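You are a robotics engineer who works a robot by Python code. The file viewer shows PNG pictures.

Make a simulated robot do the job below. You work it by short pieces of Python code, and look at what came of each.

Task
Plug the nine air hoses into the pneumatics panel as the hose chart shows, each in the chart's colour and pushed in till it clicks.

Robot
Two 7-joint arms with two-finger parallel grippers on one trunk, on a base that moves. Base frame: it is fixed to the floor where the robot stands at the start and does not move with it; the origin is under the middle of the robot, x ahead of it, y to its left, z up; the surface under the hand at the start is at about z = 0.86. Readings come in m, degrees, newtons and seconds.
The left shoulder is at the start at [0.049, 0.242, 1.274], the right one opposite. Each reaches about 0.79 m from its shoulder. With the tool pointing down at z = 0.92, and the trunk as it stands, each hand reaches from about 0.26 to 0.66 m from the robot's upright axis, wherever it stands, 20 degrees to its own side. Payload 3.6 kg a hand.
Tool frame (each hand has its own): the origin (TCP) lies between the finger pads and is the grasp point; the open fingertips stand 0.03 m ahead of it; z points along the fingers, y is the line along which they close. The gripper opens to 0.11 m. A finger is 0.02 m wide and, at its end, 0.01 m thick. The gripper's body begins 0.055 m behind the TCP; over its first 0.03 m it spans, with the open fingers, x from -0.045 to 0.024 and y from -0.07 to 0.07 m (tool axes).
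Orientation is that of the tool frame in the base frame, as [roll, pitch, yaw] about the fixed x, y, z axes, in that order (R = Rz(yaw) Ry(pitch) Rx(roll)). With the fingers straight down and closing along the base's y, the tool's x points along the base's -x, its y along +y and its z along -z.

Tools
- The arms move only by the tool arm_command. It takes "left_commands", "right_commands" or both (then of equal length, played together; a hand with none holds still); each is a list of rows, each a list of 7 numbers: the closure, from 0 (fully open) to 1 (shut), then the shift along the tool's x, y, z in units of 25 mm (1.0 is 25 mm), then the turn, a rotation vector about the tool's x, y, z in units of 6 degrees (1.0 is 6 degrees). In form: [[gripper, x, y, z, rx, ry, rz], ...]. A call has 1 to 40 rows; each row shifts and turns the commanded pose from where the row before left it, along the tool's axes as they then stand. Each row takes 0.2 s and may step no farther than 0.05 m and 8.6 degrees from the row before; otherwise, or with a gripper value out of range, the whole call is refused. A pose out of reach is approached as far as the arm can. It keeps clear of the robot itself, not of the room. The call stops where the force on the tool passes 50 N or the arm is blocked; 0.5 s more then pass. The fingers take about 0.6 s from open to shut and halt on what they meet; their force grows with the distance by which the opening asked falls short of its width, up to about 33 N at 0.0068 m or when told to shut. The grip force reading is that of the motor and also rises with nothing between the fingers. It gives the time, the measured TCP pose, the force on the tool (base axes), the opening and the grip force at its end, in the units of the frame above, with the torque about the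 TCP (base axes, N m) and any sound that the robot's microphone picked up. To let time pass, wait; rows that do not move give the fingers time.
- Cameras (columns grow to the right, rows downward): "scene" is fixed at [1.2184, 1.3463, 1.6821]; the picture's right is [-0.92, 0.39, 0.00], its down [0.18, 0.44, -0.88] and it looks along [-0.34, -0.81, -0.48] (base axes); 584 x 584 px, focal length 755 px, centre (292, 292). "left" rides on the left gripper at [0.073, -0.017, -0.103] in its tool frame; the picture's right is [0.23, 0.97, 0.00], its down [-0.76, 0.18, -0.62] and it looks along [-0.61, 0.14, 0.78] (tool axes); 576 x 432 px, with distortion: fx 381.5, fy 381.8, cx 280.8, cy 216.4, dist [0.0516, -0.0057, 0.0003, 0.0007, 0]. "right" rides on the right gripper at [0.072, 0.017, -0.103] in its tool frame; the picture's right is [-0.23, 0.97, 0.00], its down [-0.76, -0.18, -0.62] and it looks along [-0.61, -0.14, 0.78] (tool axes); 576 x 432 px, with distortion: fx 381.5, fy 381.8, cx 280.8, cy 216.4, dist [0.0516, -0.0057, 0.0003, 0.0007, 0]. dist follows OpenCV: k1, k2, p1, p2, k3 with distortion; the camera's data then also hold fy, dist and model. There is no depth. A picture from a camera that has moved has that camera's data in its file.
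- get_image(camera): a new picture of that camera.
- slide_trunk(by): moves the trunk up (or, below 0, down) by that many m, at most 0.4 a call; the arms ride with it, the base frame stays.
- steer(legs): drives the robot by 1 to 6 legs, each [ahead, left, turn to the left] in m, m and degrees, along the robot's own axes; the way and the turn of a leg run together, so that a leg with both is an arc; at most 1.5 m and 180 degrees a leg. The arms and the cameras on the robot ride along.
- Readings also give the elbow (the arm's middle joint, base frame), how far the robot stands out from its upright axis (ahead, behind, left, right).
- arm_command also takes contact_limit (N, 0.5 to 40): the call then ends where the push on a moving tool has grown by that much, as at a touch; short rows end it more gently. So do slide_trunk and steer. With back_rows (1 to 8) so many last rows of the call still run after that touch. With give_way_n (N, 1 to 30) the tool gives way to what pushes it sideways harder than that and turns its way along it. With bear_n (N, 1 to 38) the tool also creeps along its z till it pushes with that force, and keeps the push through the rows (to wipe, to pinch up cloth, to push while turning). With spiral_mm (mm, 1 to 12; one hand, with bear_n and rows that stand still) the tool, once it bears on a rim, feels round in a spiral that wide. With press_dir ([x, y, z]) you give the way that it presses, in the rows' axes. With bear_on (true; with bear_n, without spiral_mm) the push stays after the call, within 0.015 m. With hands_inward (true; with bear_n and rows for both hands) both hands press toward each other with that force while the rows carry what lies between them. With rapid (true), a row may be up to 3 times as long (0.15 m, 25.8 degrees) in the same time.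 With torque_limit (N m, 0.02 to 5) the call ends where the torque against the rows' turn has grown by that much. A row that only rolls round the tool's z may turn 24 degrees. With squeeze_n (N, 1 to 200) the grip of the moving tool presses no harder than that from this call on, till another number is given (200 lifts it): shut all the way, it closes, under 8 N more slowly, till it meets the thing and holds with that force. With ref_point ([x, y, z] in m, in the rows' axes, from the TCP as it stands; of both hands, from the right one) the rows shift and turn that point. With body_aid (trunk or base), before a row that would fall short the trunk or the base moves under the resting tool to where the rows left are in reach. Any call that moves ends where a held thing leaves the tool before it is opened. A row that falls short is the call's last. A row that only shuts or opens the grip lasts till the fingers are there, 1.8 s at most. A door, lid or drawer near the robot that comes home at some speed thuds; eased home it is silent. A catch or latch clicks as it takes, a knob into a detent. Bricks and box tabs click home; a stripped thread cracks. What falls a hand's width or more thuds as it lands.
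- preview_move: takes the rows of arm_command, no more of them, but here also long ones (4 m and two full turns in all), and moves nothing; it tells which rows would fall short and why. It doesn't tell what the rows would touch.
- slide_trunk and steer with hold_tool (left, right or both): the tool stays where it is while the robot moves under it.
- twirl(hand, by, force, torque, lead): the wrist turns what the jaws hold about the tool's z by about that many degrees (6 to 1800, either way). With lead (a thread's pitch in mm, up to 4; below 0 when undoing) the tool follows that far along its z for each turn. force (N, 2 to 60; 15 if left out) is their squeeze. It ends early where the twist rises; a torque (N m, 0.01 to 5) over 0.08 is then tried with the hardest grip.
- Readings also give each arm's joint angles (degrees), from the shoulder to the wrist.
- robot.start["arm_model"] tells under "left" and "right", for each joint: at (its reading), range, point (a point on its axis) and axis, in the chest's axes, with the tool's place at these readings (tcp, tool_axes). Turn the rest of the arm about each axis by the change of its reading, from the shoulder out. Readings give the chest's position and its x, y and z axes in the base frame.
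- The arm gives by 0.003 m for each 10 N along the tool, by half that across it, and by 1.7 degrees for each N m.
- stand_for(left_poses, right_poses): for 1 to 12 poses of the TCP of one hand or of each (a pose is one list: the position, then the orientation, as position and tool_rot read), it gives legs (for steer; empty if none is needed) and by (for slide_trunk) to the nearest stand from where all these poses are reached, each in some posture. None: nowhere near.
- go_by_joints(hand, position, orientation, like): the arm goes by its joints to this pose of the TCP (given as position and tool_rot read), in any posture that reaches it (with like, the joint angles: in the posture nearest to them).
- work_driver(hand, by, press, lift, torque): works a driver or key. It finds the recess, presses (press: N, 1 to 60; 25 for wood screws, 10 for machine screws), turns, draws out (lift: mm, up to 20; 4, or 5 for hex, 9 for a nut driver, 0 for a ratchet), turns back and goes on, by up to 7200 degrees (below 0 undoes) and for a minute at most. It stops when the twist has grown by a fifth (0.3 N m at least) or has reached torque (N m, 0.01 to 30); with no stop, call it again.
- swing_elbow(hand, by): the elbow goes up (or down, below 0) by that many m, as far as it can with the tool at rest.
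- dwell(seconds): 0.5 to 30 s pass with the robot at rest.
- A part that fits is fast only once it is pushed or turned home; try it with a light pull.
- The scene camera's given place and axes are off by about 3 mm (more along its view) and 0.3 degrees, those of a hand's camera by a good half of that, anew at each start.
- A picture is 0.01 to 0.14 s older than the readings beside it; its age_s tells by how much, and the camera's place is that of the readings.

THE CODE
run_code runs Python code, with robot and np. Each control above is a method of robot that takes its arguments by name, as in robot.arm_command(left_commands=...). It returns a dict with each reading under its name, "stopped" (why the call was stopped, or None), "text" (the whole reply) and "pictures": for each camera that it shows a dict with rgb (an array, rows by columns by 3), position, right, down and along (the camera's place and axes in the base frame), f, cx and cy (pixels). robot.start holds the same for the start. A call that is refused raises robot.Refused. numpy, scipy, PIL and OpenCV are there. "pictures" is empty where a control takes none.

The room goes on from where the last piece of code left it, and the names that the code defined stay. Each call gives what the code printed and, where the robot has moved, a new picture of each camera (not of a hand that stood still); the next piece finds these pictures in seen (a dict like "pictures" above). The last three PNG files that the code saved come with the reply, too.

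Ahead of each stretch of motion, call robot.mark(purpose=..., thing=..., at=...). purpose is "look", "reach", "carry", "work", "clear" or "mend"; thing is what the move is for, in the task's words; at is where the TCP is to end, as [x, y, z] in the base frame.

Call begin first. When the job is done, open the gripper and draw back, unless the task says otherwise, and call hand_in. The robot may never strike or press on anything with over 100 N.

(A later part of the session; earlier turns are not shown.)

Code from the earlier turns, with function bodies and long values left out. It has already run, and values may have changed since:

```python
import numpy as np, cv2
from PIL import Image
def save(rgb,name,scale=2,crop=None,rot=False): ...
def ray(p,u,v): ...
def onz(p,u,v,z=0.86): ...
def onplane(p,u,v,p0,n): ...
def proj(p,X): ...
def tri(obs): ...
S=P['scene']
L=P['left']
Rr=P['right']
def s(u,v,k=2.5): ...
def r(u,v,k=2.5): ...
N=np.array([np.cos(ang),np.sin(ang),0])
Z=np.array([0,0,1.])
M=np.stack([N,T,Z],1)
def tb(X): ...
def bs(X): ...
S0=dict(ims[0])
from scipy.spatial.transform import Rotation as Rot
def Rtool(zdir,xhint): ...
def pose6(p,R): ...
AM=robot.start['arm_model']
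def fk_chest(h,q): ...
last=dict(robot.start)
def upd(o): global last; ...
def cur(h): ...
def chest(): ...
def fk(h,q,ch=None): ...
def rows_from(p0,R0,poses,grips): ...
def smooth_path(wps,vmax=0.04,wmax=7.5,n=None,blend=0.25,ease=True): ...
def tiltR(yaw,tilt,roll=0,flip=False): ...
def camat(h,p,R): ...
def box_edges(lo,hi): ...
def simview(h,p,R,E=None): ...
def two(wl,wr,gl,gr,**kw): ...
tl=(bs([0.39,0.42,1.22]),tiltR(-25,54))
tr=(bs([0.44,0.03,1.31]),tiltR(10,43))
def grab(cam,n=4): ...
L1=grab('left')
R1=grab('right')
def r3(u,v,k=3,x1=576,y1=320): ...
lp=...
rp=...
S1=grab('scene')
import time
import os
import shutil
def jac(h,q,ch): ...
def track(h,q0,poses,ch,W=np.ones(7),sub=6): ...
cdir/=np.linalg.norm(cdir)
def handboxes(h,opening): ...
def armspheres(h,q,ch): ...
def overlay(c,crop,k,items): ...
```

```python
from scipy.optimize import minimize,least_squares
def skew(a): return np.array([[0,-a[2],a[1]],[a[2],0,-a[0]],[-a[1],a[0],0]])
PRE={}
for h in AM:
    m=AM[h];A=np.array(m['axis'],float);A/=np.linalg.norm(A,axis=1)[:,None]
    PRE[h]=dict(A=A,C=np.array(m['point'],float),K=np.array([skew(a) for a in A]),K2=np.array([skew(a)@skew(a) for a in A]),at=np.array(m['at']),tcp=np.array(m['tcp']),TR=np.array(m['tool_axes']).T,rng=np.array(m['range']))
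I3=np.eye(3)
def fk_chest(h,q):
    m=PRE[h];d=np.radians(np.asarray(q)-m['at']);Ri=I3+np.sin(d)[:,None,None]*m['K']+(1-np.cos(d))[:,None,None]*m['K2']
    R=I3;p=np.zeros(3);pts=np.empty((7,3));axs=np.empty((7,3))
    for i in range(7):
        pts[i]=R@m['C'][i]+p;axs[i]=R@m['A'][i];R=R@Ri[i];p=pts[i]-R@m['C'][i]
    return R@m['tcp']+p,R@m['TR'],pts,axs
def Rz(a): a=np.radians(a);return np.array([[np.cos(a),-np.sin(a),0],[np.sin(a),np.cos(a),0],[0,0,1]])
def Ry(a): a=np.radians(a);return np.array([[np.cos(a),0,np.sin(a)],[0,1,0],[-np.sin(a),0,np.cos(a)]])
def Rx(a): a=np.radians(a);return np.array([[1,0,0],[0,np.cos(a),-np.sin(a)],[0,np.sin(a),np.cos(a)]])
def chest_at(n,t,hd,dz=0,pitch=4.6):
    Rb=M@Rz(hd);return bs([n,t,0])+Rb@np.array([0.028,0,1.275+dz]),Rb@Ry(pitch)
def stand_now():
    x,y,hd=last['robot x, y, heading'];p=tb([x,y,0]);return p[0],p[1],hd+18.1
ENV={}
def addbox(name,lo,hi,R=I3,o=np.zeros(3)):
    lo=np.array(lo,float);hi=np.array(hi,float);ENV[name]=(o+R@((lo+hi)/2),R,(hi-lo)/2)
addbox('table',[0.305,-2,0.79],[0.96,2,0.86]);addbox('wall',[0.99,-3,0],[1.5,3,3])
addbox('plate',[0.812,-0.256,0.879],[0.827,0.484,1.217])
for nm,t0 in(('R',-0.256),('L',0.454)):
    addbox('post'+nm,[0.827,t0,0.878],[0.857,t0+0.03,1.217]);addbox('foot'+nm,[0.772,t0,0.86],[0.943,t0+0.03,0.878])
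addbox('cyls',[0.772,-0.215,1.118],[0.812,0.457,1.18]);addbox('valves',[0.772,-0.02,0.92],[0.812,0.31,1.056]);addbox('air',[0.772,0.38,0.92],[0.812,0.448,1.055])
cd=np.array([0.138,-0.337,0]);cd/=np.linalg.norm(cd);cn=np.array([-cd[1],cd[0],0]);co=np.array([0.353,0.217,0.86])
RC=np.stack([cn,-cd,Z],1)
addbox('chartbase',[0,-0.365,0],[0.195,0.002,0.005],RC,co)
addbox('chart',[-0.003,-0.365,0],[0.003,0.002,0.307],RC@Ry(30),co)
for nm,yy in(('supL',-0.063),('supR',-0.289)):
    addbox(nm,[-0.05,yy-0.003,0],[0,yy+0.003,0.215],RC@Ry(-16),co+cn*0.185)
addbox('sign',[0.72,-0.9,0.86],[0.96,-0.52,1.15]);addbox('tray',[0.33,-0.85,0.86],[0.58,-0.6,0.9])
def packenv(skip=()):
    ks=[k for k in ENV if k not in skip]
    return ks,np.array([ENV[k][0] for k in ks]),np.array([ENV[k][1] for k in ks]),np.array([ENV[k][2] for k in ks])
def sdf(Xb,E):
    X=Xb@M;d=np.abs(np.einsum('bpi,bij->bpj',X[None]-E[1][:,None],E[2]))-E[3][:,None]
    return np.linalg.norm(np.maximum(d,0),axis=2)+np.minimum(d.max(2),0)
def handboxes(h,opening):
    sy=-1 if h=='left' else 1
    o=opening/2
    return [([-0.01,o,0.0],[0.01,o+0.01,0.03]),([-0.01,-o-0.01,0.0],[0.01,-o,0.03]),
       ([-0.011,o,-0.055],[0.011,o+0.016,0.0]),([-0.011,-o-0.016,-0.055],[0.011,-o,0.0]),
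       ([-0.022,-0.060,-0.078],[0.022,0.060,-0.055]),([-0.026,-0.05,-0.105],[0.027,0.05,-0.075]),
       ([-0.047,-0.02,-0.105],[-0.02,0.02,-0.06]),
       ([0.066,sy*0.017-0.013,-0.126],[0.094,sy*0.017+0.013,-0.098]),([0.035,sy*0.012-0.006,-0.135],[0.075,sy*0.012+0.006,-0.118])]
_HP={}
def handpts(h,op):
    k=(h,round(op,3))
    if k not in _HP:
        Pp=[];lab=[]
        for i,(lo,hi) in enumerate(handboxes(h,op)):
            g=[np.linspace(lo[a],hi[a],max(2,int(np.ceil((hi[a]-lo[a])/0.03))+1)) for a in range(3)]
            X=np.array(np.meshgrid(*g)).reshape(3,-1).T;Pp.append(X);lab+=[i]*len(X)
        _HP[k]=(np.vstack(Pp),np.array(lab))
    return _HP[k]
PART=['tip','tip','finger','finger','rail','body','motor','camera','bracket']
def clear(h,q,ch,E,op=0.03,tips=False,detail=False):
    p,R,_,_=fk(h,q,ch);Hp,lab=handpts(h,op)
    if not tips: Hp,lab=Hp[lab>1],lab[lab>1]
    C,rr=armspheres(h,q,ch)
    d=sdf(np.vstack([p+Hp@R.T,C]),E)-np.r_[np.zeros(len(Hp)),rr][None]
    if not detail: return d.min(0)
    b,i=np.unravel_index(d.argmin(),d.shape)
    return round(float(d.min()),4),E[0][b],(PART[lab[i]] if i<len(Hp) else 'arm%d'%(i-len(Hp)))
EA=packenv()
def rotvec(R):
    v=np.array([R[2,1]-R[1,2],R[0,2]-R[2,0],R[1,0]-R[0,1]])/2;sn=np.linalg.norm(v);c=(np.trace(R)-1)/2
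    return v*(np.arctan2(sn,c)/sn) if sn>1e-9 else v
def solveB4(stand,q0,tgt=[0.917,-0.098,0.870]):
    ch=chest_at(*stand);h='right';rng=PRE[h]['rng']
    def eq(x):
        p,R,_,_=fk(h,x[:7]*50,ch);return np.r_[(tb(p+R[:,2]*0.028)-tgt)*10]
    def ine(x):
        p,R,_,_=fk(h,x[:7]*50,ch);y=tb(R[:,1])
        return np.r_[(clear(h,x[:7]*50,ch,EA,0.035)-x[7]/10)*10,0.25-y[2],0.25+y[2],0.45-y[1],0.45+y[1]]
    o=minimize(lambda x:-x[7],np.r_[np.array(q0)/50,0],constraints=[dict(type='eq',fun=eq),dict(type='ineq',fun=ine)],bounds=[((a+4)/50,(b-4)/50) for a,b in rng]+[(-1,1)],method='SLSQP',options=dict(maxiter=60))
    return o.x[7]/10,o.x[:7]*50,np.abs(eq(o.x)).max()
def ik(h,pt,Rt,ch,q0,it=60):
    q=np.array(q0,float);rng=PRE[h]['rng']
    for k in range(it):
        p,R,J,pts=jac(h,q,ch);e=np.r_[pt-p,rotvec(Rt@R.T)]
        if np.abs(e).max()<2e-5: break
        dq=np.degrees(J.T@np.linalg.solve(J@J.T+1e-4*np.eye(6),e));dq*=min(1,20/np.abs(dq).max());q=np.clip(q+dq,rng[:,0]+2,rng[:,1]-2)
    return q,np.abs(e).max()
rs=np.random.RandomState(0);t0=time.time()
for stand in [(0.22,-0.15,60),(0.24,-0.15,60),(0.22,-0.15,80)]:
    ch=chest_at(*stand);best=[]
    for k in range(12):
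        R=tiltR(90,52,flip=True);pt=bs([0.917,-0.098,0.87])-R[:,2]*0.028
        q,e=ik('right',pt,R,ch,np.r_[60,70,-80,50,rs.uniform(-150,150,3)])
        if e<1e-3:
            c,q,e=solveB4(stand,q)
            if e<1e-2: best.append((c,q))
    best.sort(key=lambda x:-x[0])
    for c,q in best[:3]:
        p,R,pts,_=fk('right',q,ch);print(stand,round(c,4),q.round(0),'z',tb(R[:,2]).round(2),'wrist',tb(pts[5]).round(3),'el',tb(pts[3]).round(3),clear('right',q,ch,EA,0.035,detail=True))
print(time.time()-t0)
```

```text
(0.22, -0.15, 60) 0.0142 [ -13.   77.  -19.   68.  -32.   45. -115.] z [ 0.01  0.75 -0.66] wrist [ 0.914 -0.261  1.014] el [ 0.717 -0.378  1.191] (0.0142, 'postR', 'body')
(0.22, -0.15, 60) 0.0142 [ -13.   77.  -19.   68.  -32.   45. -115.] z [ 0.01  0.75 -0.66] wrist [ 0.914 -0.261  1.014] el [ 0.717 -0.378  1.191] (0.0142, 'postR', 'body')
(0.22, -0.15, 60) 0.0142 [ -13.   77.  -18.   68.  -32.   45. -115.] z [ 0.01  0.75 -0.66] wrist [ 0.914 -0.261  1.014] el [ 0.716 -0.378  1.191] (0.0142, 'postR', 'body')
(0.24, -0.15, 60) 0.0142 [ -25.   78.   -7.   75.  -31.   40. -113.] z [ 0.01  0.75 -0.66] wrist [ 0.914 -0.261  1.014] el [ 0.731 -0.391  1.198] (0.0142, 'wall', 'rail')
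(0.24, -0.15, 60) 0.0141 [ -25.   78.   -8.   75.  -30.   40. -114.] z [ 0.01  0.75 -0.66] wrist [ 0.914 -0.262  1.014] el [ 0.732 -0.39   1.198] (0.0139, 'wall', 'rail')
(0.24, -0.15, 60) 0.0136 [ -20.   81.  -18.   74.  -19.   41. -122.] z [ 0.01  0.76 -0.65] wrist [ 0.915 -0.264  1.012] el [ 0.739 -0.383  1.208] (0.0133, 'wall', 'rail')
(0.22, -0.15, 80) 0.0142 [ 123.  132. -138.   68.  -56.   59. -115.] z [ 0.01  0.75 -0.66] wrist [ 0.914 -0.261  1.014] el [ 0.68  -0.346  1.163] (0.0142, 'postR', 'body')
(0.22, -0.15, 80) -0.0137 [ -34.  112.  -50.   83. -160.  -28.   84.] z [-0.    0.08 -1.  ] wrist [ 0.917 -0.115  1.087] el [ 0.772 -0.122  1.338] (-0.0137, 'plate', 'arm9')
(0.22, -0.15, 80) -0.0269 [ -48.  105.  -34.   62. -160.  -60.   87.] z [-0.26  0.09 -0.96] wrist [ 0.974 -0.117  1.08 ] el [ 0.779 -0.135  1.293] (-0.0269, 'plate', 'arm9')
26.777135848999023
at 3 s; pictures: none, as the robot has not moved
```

```python
PORT=dict(GATEA=(0.432,1.133),GATEB=(0.367,1.133),LIFTA=(0.258,1.133),LIFTB=(0.193,1.133),GRIPPERA=(0.083,1.133),GRIPPERB=(0.018,1.133),PUSHERA=(-0.092,1.133),PUSHERB=(-0.157,1.133),OUT=(0.414,0.966),IN=(0.276,0.966))
for i in range(4):
    PORT['V%dA'%(i+1)]=(0.211-0.065*i,0.988);PORT['V%dB'%(i+1)]=(0.211-0.065*i,0.944)
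NF=0.771
def portpose(name,th,phi,back=0.0,flip=False):
    R=tiltR(0,th,-phi,flip);t,z=PORT[name]
    return bs([NF-0.014-back,t,z])-R[:,2]*0.029,R
print(tb(tiltR(0,33,-50)[:,2]))
def swivel_family(h,pt,Rt,ch,q0,n=14,step=7):
    q,e=ik(h,pt,Rt,ch,q0)
    if e>1e-3: return []
    out=[q];rng=PRE[h]['rng']
    for sg in(1,-1):
        qq=q.copy();prev=None
        for k in range(n):
            J=jac(h,qq,ch)[2];v=np.linalg.svd(J)[2][-1]
            if prev is None: v=v*sg
            elif v@prev<0: v=-v
            prev=v;qq,e=ik(h,pt,Rt,ch,qq+v*step,it=10)
            if e>1e-3: break
            out.append(qq) if sg>0 else out.insert(0,qq)
    return out
qL=np.array(last['left_joint angles'])
t0=time.time()
for stand in [(0.19,0.40,-30),(0.2,0.45,-50),(0.2,0.35,-45),(0.15,0.3,-20)]:
    ch=chest_at(*stand,dz=0.02)
    for nm in('V4B','V3B','V2B'):
        res=[]
        for th in(30,36):
            for phi in(20,35,50,65):
                pt,Rt=portpose(nm,th,phi,0.02)
                q,e=ik('left',pt,Rt,ch,qL)
                if e>1e-3: res.append((th,phi,None));continue
                fam=swivel_family('left',pt,Rt,ch,q,n=6,step=9)
                E2=packenv(skip=('valves','table','cyls','plate'))
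                cs=[clear('left',x,ch,E2).min() for x in fam]
                res.append((th,phi,round(clear('left',q,ch,E2).min(),3).item(),round(max(cs),3).item()))
        print(stand,nm,res)
print(time.time()-t0)
```

```text
[ 0.5446 -0.6425 -0.5391]
(0.19, 0.4, -30) V4B [(30, 20, -0.041, -0.039), (30, 35, -0.003, 0.01), (30, 50, 0.031, 0.038), (30, 65, 0.018, 0.04), (36, 20, -0.045, -0.042), (36, 35, -0.01, 0.003), (36, 50, 0.021, 0.027), (36, 65, 0.005, 0.021)]
(0.19, 0.4, -30) V3B [(30, 20, -0.007, 0.001), (30, 35, 0.024, 0.041), (30, 50, 0.045, 0.067), (30, 65, 0.038, 0.067), (36, 20, -0.015, -0.007), (36, 35, 0.015, 0.032), (36, 50, 0.023, 0.05), (36, 65, 0.016, 0.046)]
(0.19, 0.4, -30) V2B [(30, 20, 0.022, 0.033), (30, 35, 0.048, 0.067), (30, 50, 0.065, 0.065), (30, 65, 0.061, 0.061), (36, 20, 0.01, 0.021), (36, 35, 0.039, 0.055), (36, 50, 0.056, 0.056), (36, 65, 0.05, 0.05)]
(0.2, 0.45, -50) V4B [(30, 20, -0.026, -0.02), (30, 35, 0.009, 0.022), (30, 50, 0.038, 0.038), (30, 65, 0.022, 0.044), (36, 20, -0.033, -0.026), (36, 35, 0.0, 0.011), (36, 50, 0.023, 0.027), (36, 65, 0.007, 0.018)]
(0.2, 0.45, -50) V3B [(30, 20, 0.005, 0.015), (30, 35, 0.035, 0.048), (30, 50, 0.057, 0.061), (30, 65, 0.048, 0.067), (36, 20, -0.006, 0.002), (36, 35, 0.026, 0.033), (36, 50, 0.035, 0.047), (36, 65, 0.027, 0.046)]
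(0.2, 0.45, -50) V2B [(30, 20, 0.035, 0.046), (30, 35, 0.061, 0.067), (30, 50, 0.062, 0.065), (30, 65, 0.061, 0.061), (36, 20, 0.02, 0.031), (36, 35, 0.05, 0.055), (36, 50, 0.056, 0.056), (36, 65, 0.05, 0.05)]
(0.2, 0.35, -45) V4B [(30, 20, -0.02, -0.01), (30, 35, 0.013, 0.022), (30, 50, 0.038, 0.038), (30, 65, 0.023, 0.043), (36, 20, -0.028, -0.019), (36, 35, 0.003, 0.011), (36, 50, 0.024, 0.027), (36, 65, 0.007, 0.019)]
(0.2, 0.35, -45) V3B [(30, 20, 0.009, 0.021), (30, 35, 0.037, 0.048), (30, 50, 0.059, 0.063), (30, 65, 0.051, 0.07), (36, 20, -0.003, 0.007), (36, 35, 0.027, 0.033), (36, 50, 0.037, 0.049), (36, 65, 0.03, 0.044)]
(0.2, 0.35, -45) V2B [(30, 20, 0.036, 0.048), (30, 35, 0.062, 0.07), (30, 50, 0.065, 0.065), (30, 65, 0.061, 0.061), (36, 20, 0.022, 0.031), (36, 35, 0.051, 0.055), (36, 50, 0.056, 0.056), (36, 65, 0.05, 0.05)]
(0.15, 0.3, -20) V4B [(30, 20, -0.041, -0.038), (30, 35, -0.009, 0.006), (30, 50, 0.022, 0.038), (30, 65, 0.017, 0.031), (36, 20, -0.046, -0.039), (36, 35, -0.016, 0.001), (36, 50, 0.014, 0.027), (36, 65, -0.002, 0.014)]
(0.15, 0.3, -20) V3B [(30, 20, -0.014, -0.005), (30, 35, 0.015, 0.033), (30, 50, 0.037, 0.061), (30, 65, 0.032, 0.055), (36, 20, -0.02, -0.01), (36, 35, 0.008, 0.027), (36, 50, 0.015, 0.041), (36, 65, 0.008, 0.035)]
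(0.15, 0.3, -20) V2B [(30, 20, 0.012, 0.024), (30, 35, 0.037, 0.057), (30, 50, 0.065, 0.065), (30, 65, 0.061, 0.061), (36, 20, 0.003, 0.015), (36, 35, 0.03, 0.049), (36, 50, 0.056, 0.056), (36, 65, 0.05, 0.05)]
4.791262626647949
at 3 s; pictures: none, as the robot has not moved
```

```python
def drawon(c,crop,k,segs=(),pts=(),gamma=1.0,rot=True):
    x0,y0,x1,y1=crop
    im=cv2.resize(c['rgb'][y0:y1,x0:x1],None,fx=k,fy=k,interpolation=cv2.INTER_CUBIC)
    if gamma!=1: im=(255*(im/255.)**gamma).astype(np.uint8)
    im=np.ascontiguousarray(im)
    f=lambda X:(((proj(c,X)-[x0,y0]+0.5)*k-0.5)*16).round().astype(int)
    for sg in segs:
        cv2.polylines(im,[f(np.array(sg)).reshape(-1,1,2)],False,(255,0,0),1,cv2.LINE_AA,4)
    for X in pts:
        uv=f(X)[0];cv2.circle(im,tuple(map(int,uv)),40,(255,0,255),-1,cv2.LINE_AA,4)
    return im[::-1,::-1] if rot else im
def fingersegs(p,R,op):
    return [[p+R@np.array(x) for x in([-0.01,sg*op/2,-0.01],[-0.01,sg*op/2,0.03],[0.01,sg*op/2,0.03],[0.01,sg*op/2,-0.01])] for sg in(1,-1)]+[[p+R@np.array(x) for x in([0.01,sg*op/2,0.03],[0.01,sg*(op/2+0.01),0.03])] for sg in(1,-1)]
p,R=cur('left')
a=drawon(L1,(385,145,475,235),8,fingersegs(p,R,0.11),gamma=0.5);b=drawon(L1,(80,80,170,170),8,fingersegs(p,R,0.11),gamma=0.5)
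p,R=cur('right')
c=drawon(R1,(410,80,500,170),8,fingersegs(p,R,0.11),gamma=0.5);d=drawon(R1,(90,145,180,235),8,fingersegs(p,R,0.11),gamma=0.5)
Image.fromarray(np.vstack([np.hstack([a,b]),np.hstack([c,d])])).save('a.png')
PL=dict(r=0.008,L=0.028,nr=0.003,nl=0.012,fr=0.0045,fl=0.008)
def plugsegs(c,a):
    a=a/np.linalg.norm(a);u=np.cross(a,Z if abs(a[2])<0.9 else N);u/=np.linalg.norm(u);v=np.cross(a,u);th=np.linspace(0,2*np.pi,33)
    ring=lambda s_,r_:[c+a*s_+r_*(np.cos(t)*u+np.sin(t)*v) for t in th]
    h_=PL['L']/2
    return [ring(h_,PL['r']),ring(-h_,PL['r']),ring(h_+PL['nl'],PL['nr']),ring(-h_-PL['fl'],PL['fr'])]
def hd(yaw): return bs([np.cos(np.radians(yaw)),np.sin(np.radians(yaw)),0])
for nm,(f,bk) in dict(Y1a=((1047,1022),(1051,936)),Y1b=((958,997),(967,912)),B1a=((682,772),(741,731)),B1b=((644,717),(699,676))).items():
    A=tb(onz(L,*r(*f),0.867));B=tb(onz(L,*r(*bk),0.867));print(nm,A,B,np.linalg.norm(A-B),np.degrees(np.arctan2(*(A-B)[1::-1])))
sg=plugsegs(np.array([0.447,0.2148,0.867]),hd(199))+plugsegs(np.array([0.4483,0.2556,0.867]),hd(199))
Image.fromarray(np.hstack([drawon(L,(140,10,210,80),10,sg),drawon(S0,(400,300,470,370),10,sg,rot=False)])).save('b.png')
```

```text
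Y1a [0.3418 0.3371 0.867 ] [0.3794 0.3482 0.867 ] 0.039216952441393664 -163.58214807636566
Y1b [0.3299 0.3763 0.867 ] [0.3684 0.3875 0.867 ] 0.04010069439556104 -163.74247155196733
B1a [0.3561 0.5503 0.867 ] [0.3942 0.5353 0.867 ] 0.04098754283342455 158.46291555444213
B1b [0.3729 0.5875 0.867 ] [0.4119 0.5751 0.867 ] 0.04096805029577812 162.2783872782408
at 3 s; pictures: a.png, b.png
```

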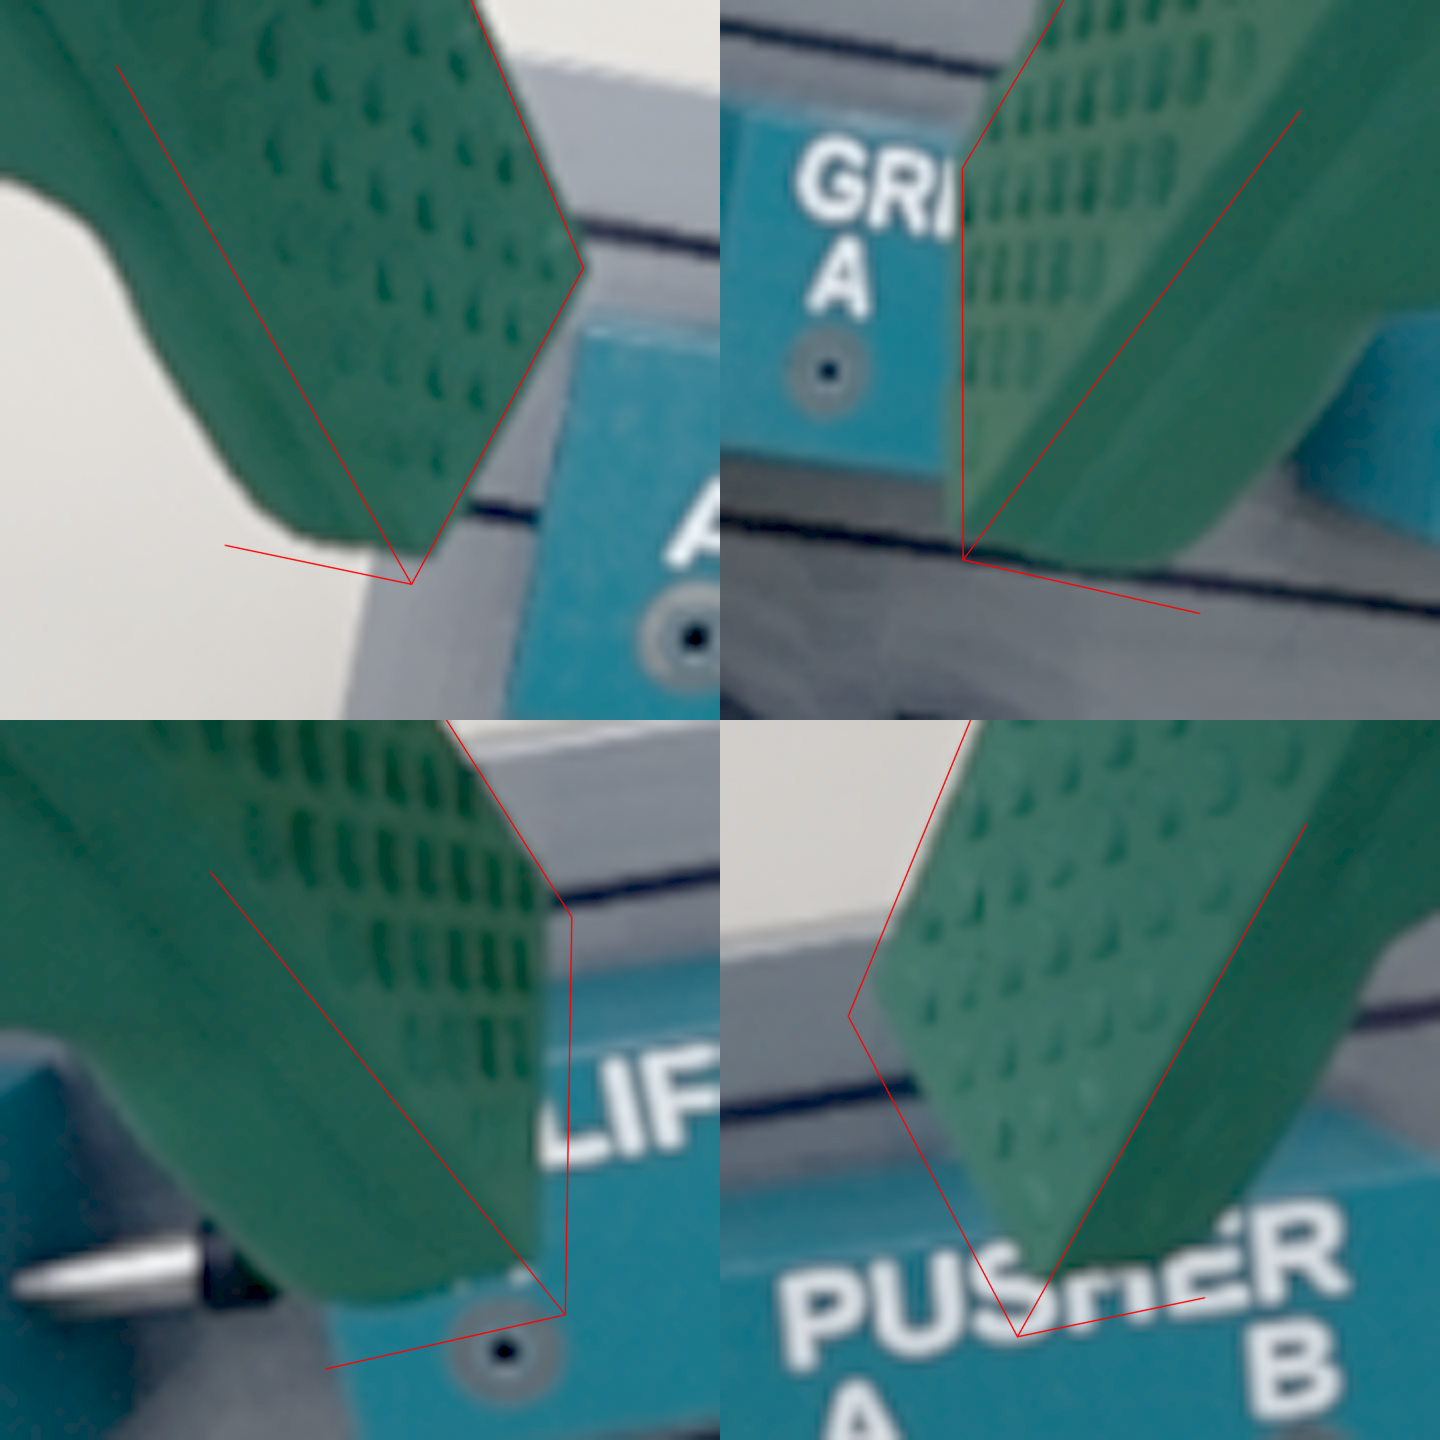

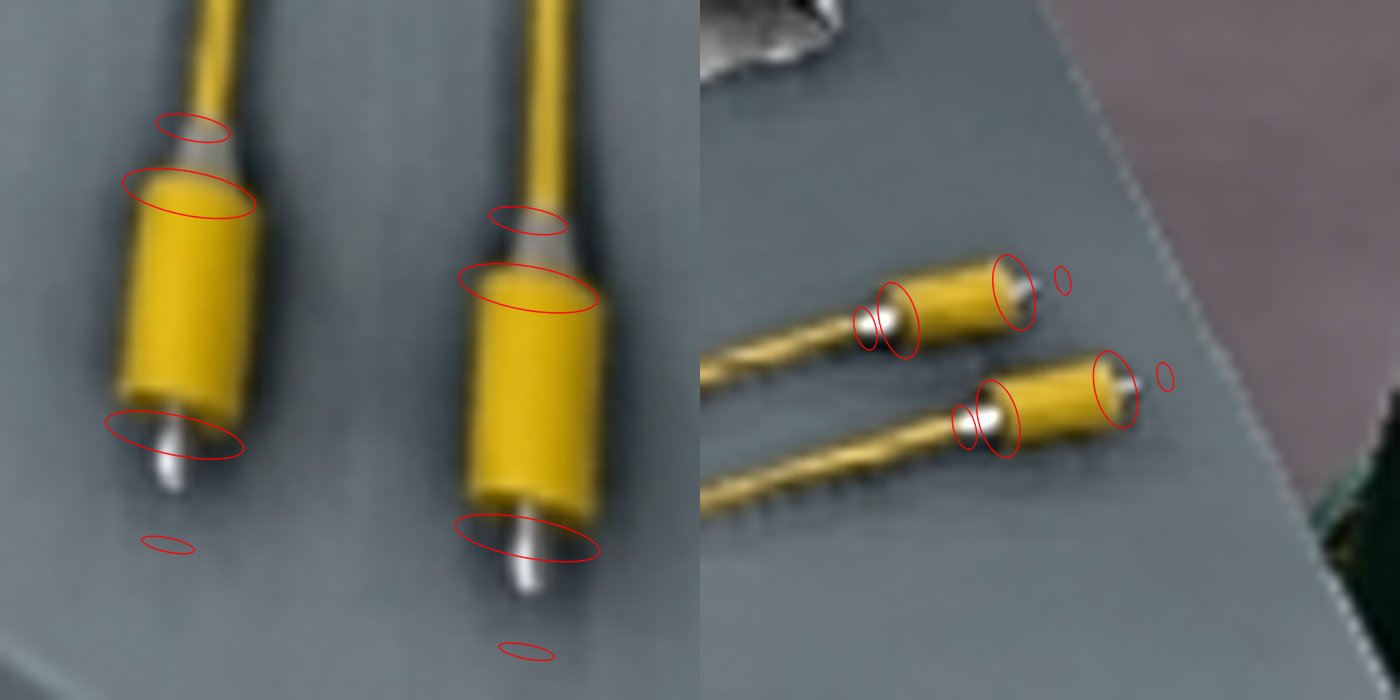

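```python
PL.update(r=0.0075,L=0.026,nr=0.002,nl=0.009,fr=0.003,fl=0.008)
def circ(r_,z,ax=1.0,cx=0): return [np.array([cx+r_*ax*np.cos(a),r_*np.sin(a),z]) for a in np.linspace(0,2*np.pi,60)]
sg=[circ(0.045,0.83),circ(0.066,0.80),circ(0.093,0.75),circ(0.124,0.62),circ(0.10,0.89),circ(0.13,0.92),circ(0.16,0.97),circ(0.17,1.05)]
Image.fromarray(drawon(S1,(440,130,584,400),5,sg,rot=False)).save('a.png')
HP={}
for nm,(f,bk) in dict(Y2a=((615,1040),(663,1023)),Y2b=((636,1074),(686,1057)),Y3a=((857,1064),(901,1088)),Y3b=((820,1097),(869,1114)),Y4a=((706,1138),(760,1156)),Y4b=((700,1177),(756,1196)),
   B2a=((465,1049),(490,1077)),B2b=((410,1068),(441,1095)),Ka=((326,1219),(387,1223)),Kb=((284,1265),(349,1269)),B3a=((715,583),(687,575)),B3b=((688,596),(661,584))).items():
    A=tb(onz(S,*s(*f),0.867));B=tb(onz(S,*s(*bk),0.867));HP[nm]=((A+B)/2,np.degrees(np.arctan2(*(A-B)[1::-1])));print(nm,HP[nm],np.linalg.norm(A-B))
HP['Y1a']=(np.array([0.361,0.343,0.867]),-163.6);HP['Y1b']=(np.array([0.349,0.382,0.867]),-163.7);HP['B1a']=(np.array([0.375,0.543,0.867]),158.5);HP['B1b']=(np.array([0.392,0.581,0.867]),162)
def pickpose(c,yaw,th=33,up=0.0):
    R=tiltR(yaw,th);return bs([c[0],c[1],0.867+up])-R[:,2]*0.03,R
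def wristdist(h,pose,ch):
    w=pose[0]-pose[1][:,2]*0.19;sh=ch[0]+ch[1]@PRE[h]['C'][1];return np.linalg.norm(w-sh)
for q4 in(20,30,45,135,140):
    q=qL.copy();q[3]=q4;pts=fk_chest('left',q)[2];print(q4,np.linalg.norm(pts[5]-pts[1]))
for stand,dz in [((0.19,0.35,-45),0),((0.19,0.35,-45),0.05),((0.19,0.38,-45),0.05),((0.19,0.35,-45),0.09),((0.17,0.35,-40),0.05)]:
    ch=chest_at(*stand,dz=dz)
    print(stand,dz,{k:round(wristdist('left',pickpose(*v),ch),2).item() for k,v in HP.items() if k[:2]!='B3'},{k:round(wristdist('left',portpose(k,33,50),ch),3).item() for k in('V4B','PUSHERB','OUT','GATEA')})
save(S0['rgb'],'b.png',5,crop=(260,310,530,570))
```

```text
Y2a (array([0.7195, 0.592 , 0.867 ]), np.float64(25.986823706518944)) 0.038105695438357866
Y2b (array([0.7059, 0.631 , 0.867 ]), np.float64(24.17854938215374)) 0.038285830288351745
Y3a (array([0.5593, 0.6539, 0.867 ]), np.float64(-46.87939071026238)) 0.03798006596823648
Y3b (array([0.5867, 0.6827, 0.867 ]), np.float64(-33.31915581972486)) 0.036062602001216644
Y4a (array([0.6638, 0.7178, 0.867 ]), np.float64(-31.02597725153653)) 0.0388741828215833
Y4b (array([0.6699, 0.7545, 0.867 ]), np.float64(-30.785114562643297)) 0.03919927596798635
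B2a (array([0.8312, 0.6182, 0.867 ]), np.float64(-60.29952299762004)) 0.03679753276718964
B2b (array([0.8655, 0.6354, 0.867 ]), np.float64(-53.33331544016571)) 0.03794532791686282
Ka (array([0.8992, 0.7671, 0.867 ]), np.float64(-9.781632210873)) 0.0381660778643547
Kb (array([0.9193, 0.8045, 0.867 ]), np.float64(-9.31578135823162)) 0.039444443550103854
B3a (array([ 0.6251, -0.1864,  0.867 ]), np.float64(140.50828067675332)) 0.03676847473640322
B3b (array([ 0.6548, -0.1601,  0.867 ]), np.float64(128.94797229421755)) 0.04246778571402196
20 0.6010548944061395
30 0.5947031728686377
45 0.5767279596647295
135 0.2842965768449509
140 0.2609279659296332
(0.19, 0.35, -45) 0 {'Y2a': 0.32, 'Y2b': 0.32, 'Y3a': 0.35, 'Y3b': 0.36, 'Y4a': 0.4, 'Y4b': 0.43, 'B2a': 0.5, 'B2b': 0.52, 'Ka': 0.54, 'Kb': 0.57, 'Y1a': 0.26, 'Y1b': 0.24, 'B1a': 0.24, 'B1b': 0.26} {'V4B': 0.462, 'PUSHERB': 0.56, 'OUT': 0.316, 'GATEA': 0.259}
(0.19, 0.35, -45) 0.05 {'Y2a': 0.35, 'Y2b': 0.35, 'Y3a': 0.38, 'Y3b': 0.39, 'Y4a': 0.43, 'Y4b': 0.46, 'B2a': 0.52, 'B2b': 0.54, 'Ka': 0.56, 'Kb': 0.59, 'Y1a': 0.3, 'Y1b': 0.29, 'B1a': 0.29, 'B1b': 0.3} {'V4B': 0.487, 'PUSHERB': 0.564, 'OUT': 0.348, 'GATEA': 0.268}
(0.19, 0.38, -45) 0.05 {'Y2a': 0.35, 'Y2b': 0.35, 'Y3a': 0.36, 'Y3b': 0.37, 'Y4a': 0.41, 'Y4b': 0.44, 'B2a': 0.51, 'B2b': 0.53, 'Ka': 0.54, 'Kb': 0.58, 'Y1a': 0.32, 'Y1b': 0.3, 'B1a': 0.29, 'B1b': 0.3} {'V4B': 0.508, 'PUSHERB': 0.591, 'OUT': 0.344, 'GATEA': 0.26}
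(0.19, 0.35, -45) 0.09 {'Y2a': 0.38, 'Y2b': 0.38, 'Y3a': 0.41, 'Y3b': 0.42, 'Y4a': 0.46, 'Y4b': 0.49, 'B2a': 0.54, 'B2b': 0.56, 'Ka': 0.58, 'Kb': 0.61, 'Y1a': 0.34, 'Y1b': 0.33, 'B1a': 0.33, 'B1b': 0.34} {'V4B': 0.509, 'PUSHERB': 0.57, 'OUT': 0.377, 'GATEA': 0.282}
(0.17, 0.35, -40) 0.05 {'Y2a': 0.37, 'Y2b': 0.37, 'Y3a': 0.38, 'Y3b': 0.39, 'Y4a': 0.44, 'Y4b': 0.46, 'B2a': 0.54, 'B2b': 0.56, 'Ka': 0.57, 'Kb': 0.61, 'Y1a': 0.32, 'Y1b': 0.3, 'B1a': 0.3, 'B1b': 0.31} {'V4B': 0.515, 'PUSHERB': 0.594, 'OUT': 0.369, 'GATEA': 0.294}
at 3 s; pictures: a.png, b.png
```

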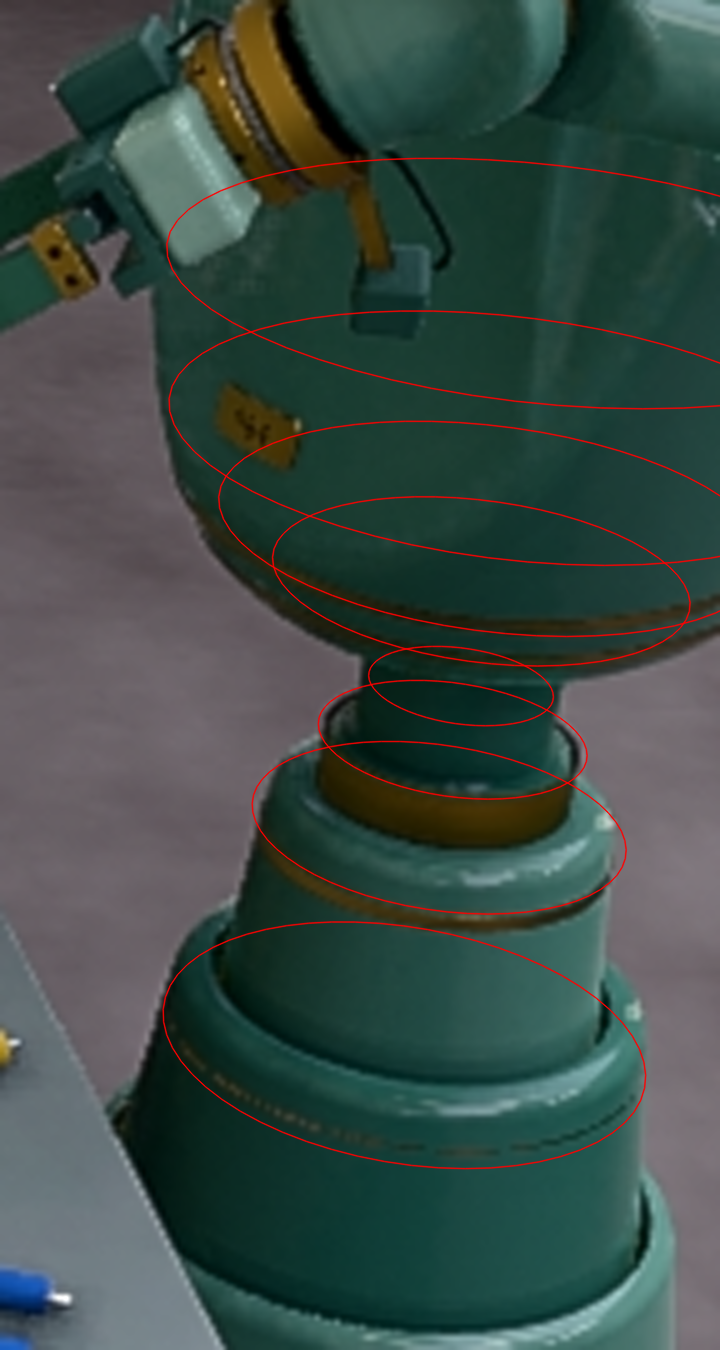

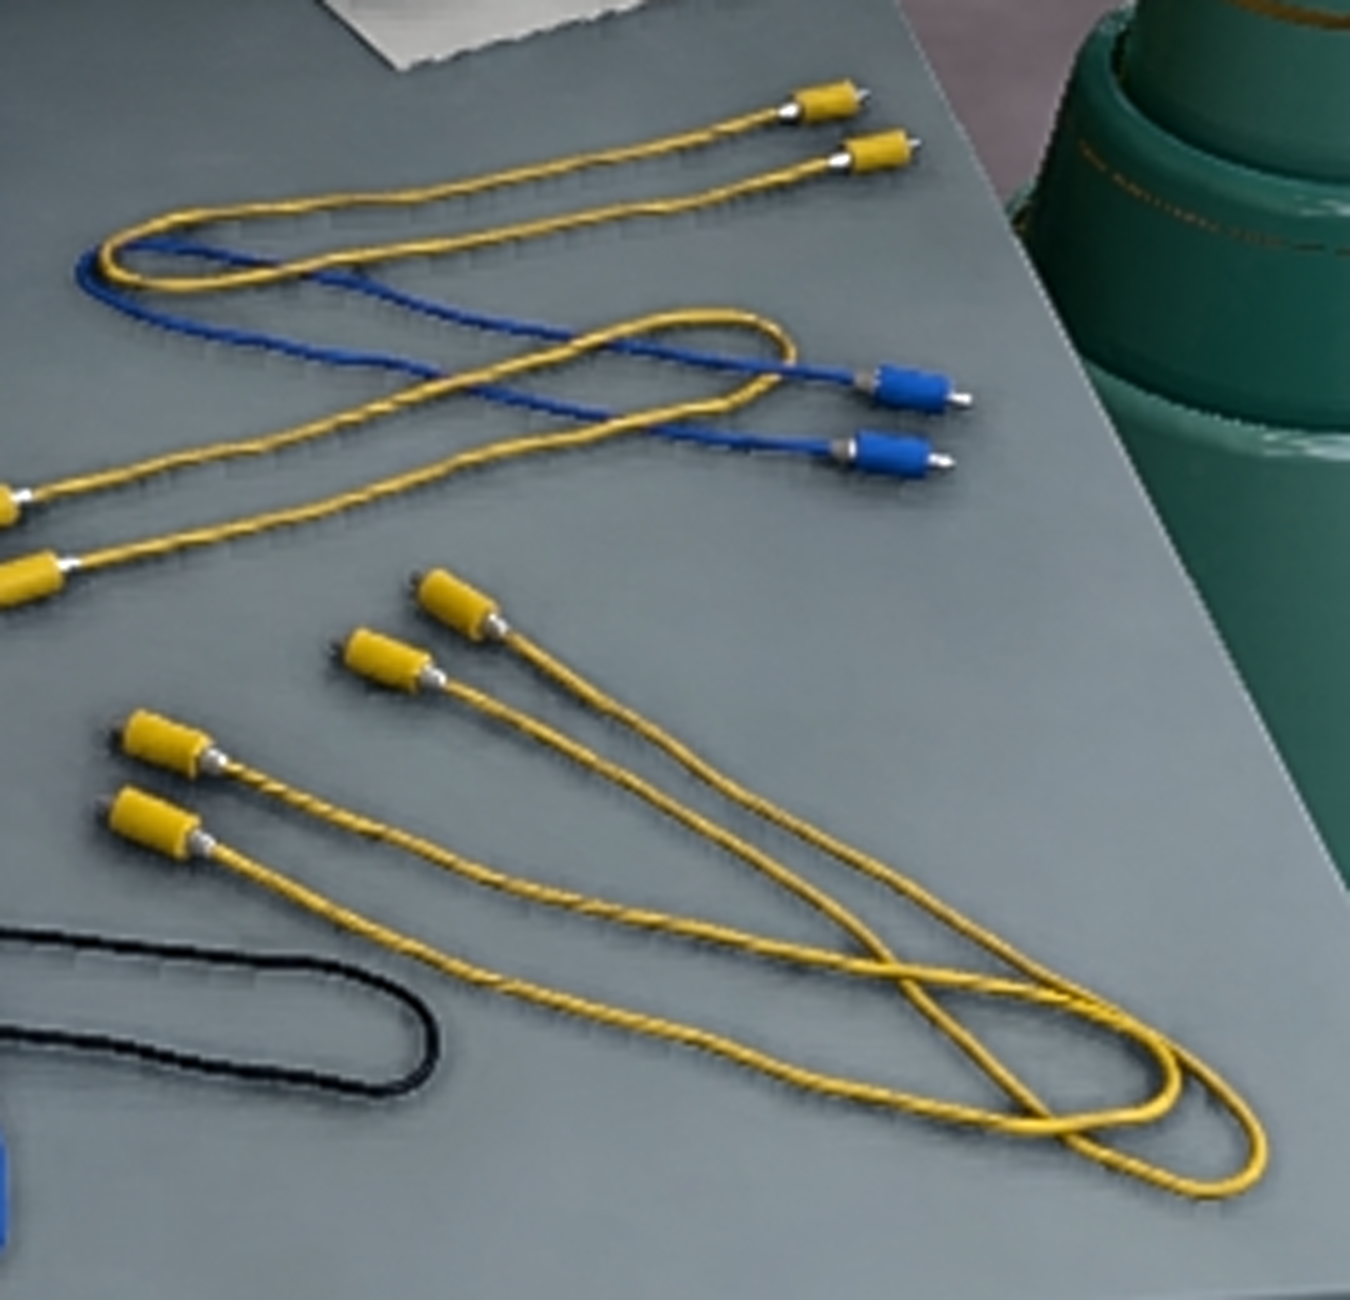

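```python
def track(h,q0,poses,ch,sub=3):
    q=np.array(q0,float);out=[];errs=[];rng=PRE[h]['rng']
    p,R=fk(h,q,ch)[:2]
    for (pt,Rt) in poses:
        for k in range(sub+1):
            p,R,J,pts=jac(h,q,ch)
            e=np.r_[pt-p,rotvec(Rt@R.T)]/max(1,sub-k)
            free=np.ones(7)
            for it in range(2):
                Jf=J*free;dq=np.degrees(Jf.T@np.linalg.solve(Jf@Jf.T+1e-4*np.eye(6),e))
                bad=(q+dq<rng[:,0]+2)|(q+dq>rng[:,1]-2)
                if not bad.any(): break
                free[bad]=0
            q=np.clip(q+dq,rng[:,0]+2,rng[:,1]-2)
        p,R=fk(h,q,ch)[:2];errs.append(max(np.linalg.norm(pt-p),0.1*np.linalg.norm(rotvec(Rt@R.T))));out.append(q.copy())
    return np.array(out),np.array(errs)
def bodyclear(h,q,ch):
    p,R,_,_=fk(h,q,ch);Hp,lab=handpts(h,0.03);C,rr=armspheres(h,q,ch)
    X=(np.vstack([p+Hp@R.T,C[:12]])-ch[0])@ch[1];rr=np.r_[np.zeros(len(Hp)),rr[:12]]
    zc=np.clip(X[:,2],-0.25,-0.03);return (np.sqrt(X[:,0]**2+X[:,1]**2+(X[:,2]-zc)**2)-0.175-rr).min()
def sim(h,q0,ch,wps,op=0.03,show=True,E=None,name='',**kw):
    p0,R0=fk(h,q0,ch)[:2];poses=smooth_path([(p0,R0)]+list(wps),**kw)
    qs,errs=track(h,q0,poses,ch);rng=PRE[h]['rng']
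    cl=[clear(h,q,ch,E or EA,op,detail=True) for q in qs];i=int(np.argmin([c[0] for c in cl]))
    mg=np.minimum(qs-rng[:,0],rng[:,1]-qs).min(0);stp=np.abs(np.diff(np.vstack([q0,qs]),axis=0)).max()
    if show: print(f'{name}: n={len(poses)} err={errs.max():.4f} clear={cl[i]}@{i} body={min(bodyclear(h,q,ch) for q in qs):.3f} lim={mg.min():.0f}(j{mg.argmin()+1}) step={stp:.0f} q={qs[-1].round(0)} el={tb(fk(h,qs[-1],ch)[2][3]).round(2)}')
    return qs[-1]
def plugpose(c,th=33,phi=0,yaw=0):
    R=tiltR(yaw,th,-phi);return bs(c)-R[:,2]*0.03,R
ch=chest_at(0.18,0.35,-45,dz=0.03)
q=sim('left',qL,ch,[pickpose(*HP['Y2a'],up=0.08)],name='toY2',E=packenv(skip=[k for k in ENV if k!='table']))
def cycle(q,ch,a,lo,b,hi,phil=50,phih=40):
    q=sim('left',q,ch,[pickpose(*HP[a],up=0.07),pickpose(*HP[a])],name='pick '+a)
    t,z=PORT[lo]
    q=sim('left',q,ch,[pickpose(*HP[a],up=0.08),plugpose([0.71,0.36,z+0.02],phi=phil),plugpose([0.72,t+0.03,z],phi=phil),portpose(lo,33,phil,0.015)],name=lo)
    q=sim('left',q,ch,[plugpose([0.71,t+0.04,z+0.03],phi=phil),plugpose([0.70,0.38,z+0.04],phi=phil*0.7),pickpose(*HP[b],up=0.08),pickpose(*HP[b])],name='pick '+b)
    t,z=PORT[hi]
    q=sim('left',q,ch,[pickpose(*HP[b],up=0.1),plugpose([0.69,max(0.3,t),z],phi=phih),plugpose([0.71,t+0.02,z],phi=phih),portpose(hi,33,phih,0.015)],name=hi)
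    q=sim('left',q,ch,[plugpose([0.70,t+0.04,z+0.03],phi=phih),plugpose([0.69,max(0.4,t),z],phi=phih*0.7)],name='back')
    return q
q=cycle(q,ch,'Y2a','V3B','Y2b','PUSHERB',phih=55)
q=cycle(q,ch,'Y4a','V4B','Y4b','GRIPPERA')
q=cycle(q,ch,'B2a','V4A','B2b','GRIPPERB')
q=cycle(q,ch,'B1a','V3A','B1b','PUSHERA')
```

```text
toY2: n=18 err=0.0232 clear=(0.1062, 'table', 'finger')@17 body=0.190 lim=2(j4) step=11 q=[  77.  108. -119.  134.   47.  -80.  146.] el=[0.55 0.76 1.31]
pick Y2a: n=4 err=0.0000 clear=(0.0262, 'table', 'finger')@3 body=0.211 lim=11(j7) step=5 q=[  74.   93. -131.  122.   34.  -73.  161.] el=[0.6  0.71 1.28]
V3B: n=19 err=0.5354 clear=(-0.0182, 'cyls', 'motor')@18 body=0.197 lim=2(j1) step=229 q=[-64. 122.  45. 113.  34. -44. 168.] el=[0.69 0.54 1.35]
pick Y2b: n=20 err=0.1144 clear=(-0.0161, 'cyls', 'motor')@0 body=0.165 lim=2(j1) step=23 q=[-56.  43.  26. 122.  32. -76. 110.] el=[0.41 0.77 1.17]
PUSHERB: n=25 err=0.0589 clear=(0.0105, 'chart', 'body')@22 body=0.116 lim=2(j1) step=13 q=[ 66.  -0. -44.  58.  23. -65. 125.] el=[0.57 0.27 1.18]
back: n=17 err=0.0689 clear=(0.02, 'chart', 'arm9')@2 body=0.112 lim=4(j4) step=15 q=[ -19.   39.   49.  140.   89. -100.   94.] el=[0.48 0.69 1.09]
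pick Y4a: n=13 err=0.0000 clear=(0.0262, 'table', 'finger')@12 body=0.079 lim=4(j4) step=12 q=[ -23.    4.   82.  102.   88. -100.  -30.] el=[0.32 0.62 1.03]
V4B: n=22 err=0.0000 clear=(-0.0322, 'chart', 'arm9')@21 body=-0.071 lim=2(j2) step=9 q=[ 22. -20.  11.  88.   8. -54.  60.] el=[0.4  0.33 1.03]
pick Y4b: n=23 err=0.0000 clear=(-0.0353, 'chart', 'arm9')@0 body=-0.058 lim=2(j2) step=9 q=[-34.  10.  76.  94.  94. -88. -34.] el=[0.31 0.68 1.06]
GRIPPERA: n=23 err=0.0583 clear=(0.0334, 'cyls', 'motor')@13 body=0.123 lim=2(j4) step=16 q=[  46.   29.  -32.  115.   55. -111.  131.] el=[0.63 0.44 1.11]
back: n=11 err=0.0664 clear=(0.0227, 'cyls', 'finger')@10 body=0.122 lim=3(j4) step=16 q=[ -10.   46.   40.  141.   92. -118.  107.] el=[0.53 0.68 1.1 ]
pick B2a: n=13 err=0.0000 clear=(0.0068, 'cyls', 'finger')@2 body=0.183 lim=4(j4) step=17 q=[  -1.   29.   64.   72.   85. -109.  -42.] el=[0.5  0.62 1.05]
V4A: n=23 err=0.0000 clear=(-0.0412, 'chart', 'arm9')@21 body=-0.067 lim=2(j2) step=10 q=[ 24. -20.   9.  94.   9. -63.  66.] el=[0.4  0.33 1.03]
pick B2b: n=22 err=0.0060 clear=(-0.0447, 'chart', 'arm9')@0 body=-0.052 lim=2(j2) step=12 q=[   2.   34.   63.   64.   80. -102.  -42.] el=[0.53 0.62 1.06]
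GRIPPERB: n=23 err=0.0371 clear=(0.0228, 'cyls', 'motor')@9 body=0.113 lim=3(j4) step=13 q=[  48.   13.  -27.  101.   43. -109.  121.] el=[0.59 0.36 1.1 ]
back: n=12 err=0.0686 clear=(0.0205, 'cyls', 'finger')@11 body=0.113 lim=3(j4) step=11 q=[  10.   27.   39.  141.  105. -153.  113.] el=[0.53 0.57 1.04]
pick B1a: n=25 err=0.1602 clear=(0.0114, 'cyls', 'finger')@3 body=-0.075 lim=2(j6) step=55 q=[  23.  -20.   95.  142.   32. -162.  170.] el=[0.39 0.36 1.02]
V3A: n=34 err=0.1000 clear=(-0.0476, 'chart', 'arm11')@2 body=-0.014 lim=2(j3) step=43 q=[101. -20. 145.  95.   3. -66. -51.] el=[0.53 0.21 1.32]
pick B1b: n=35 err=0.0940 clear=(-0.0192, 'valves', 'finger')@0 body=0.108 lim=2(j2) step=12 q=[ 69.  -8. 145. 135. -41. -72.  91.] el=[0.56 0.28 1.15]
PUSHERA: n=37 err=0.1717 clear=(-0.025, 'plate', 'arm0')@32 body=0.111 lim=2(j3) step=52 q=[  97.  -20.  145.   15. -150.  -38.   88.] el=[0.53 0.21 1.29]
back: n=17 err=0.4667 clear=(-0.0464, 'wall', 'finger')@16 body=0.125 lim=2(j3) step=22 q=[  99.   11.  145.    7. -142.  -50.   69.] el=[0.65 0.33 1.3 ]
at 3 s; pictures: none, as the robot has not moved
```

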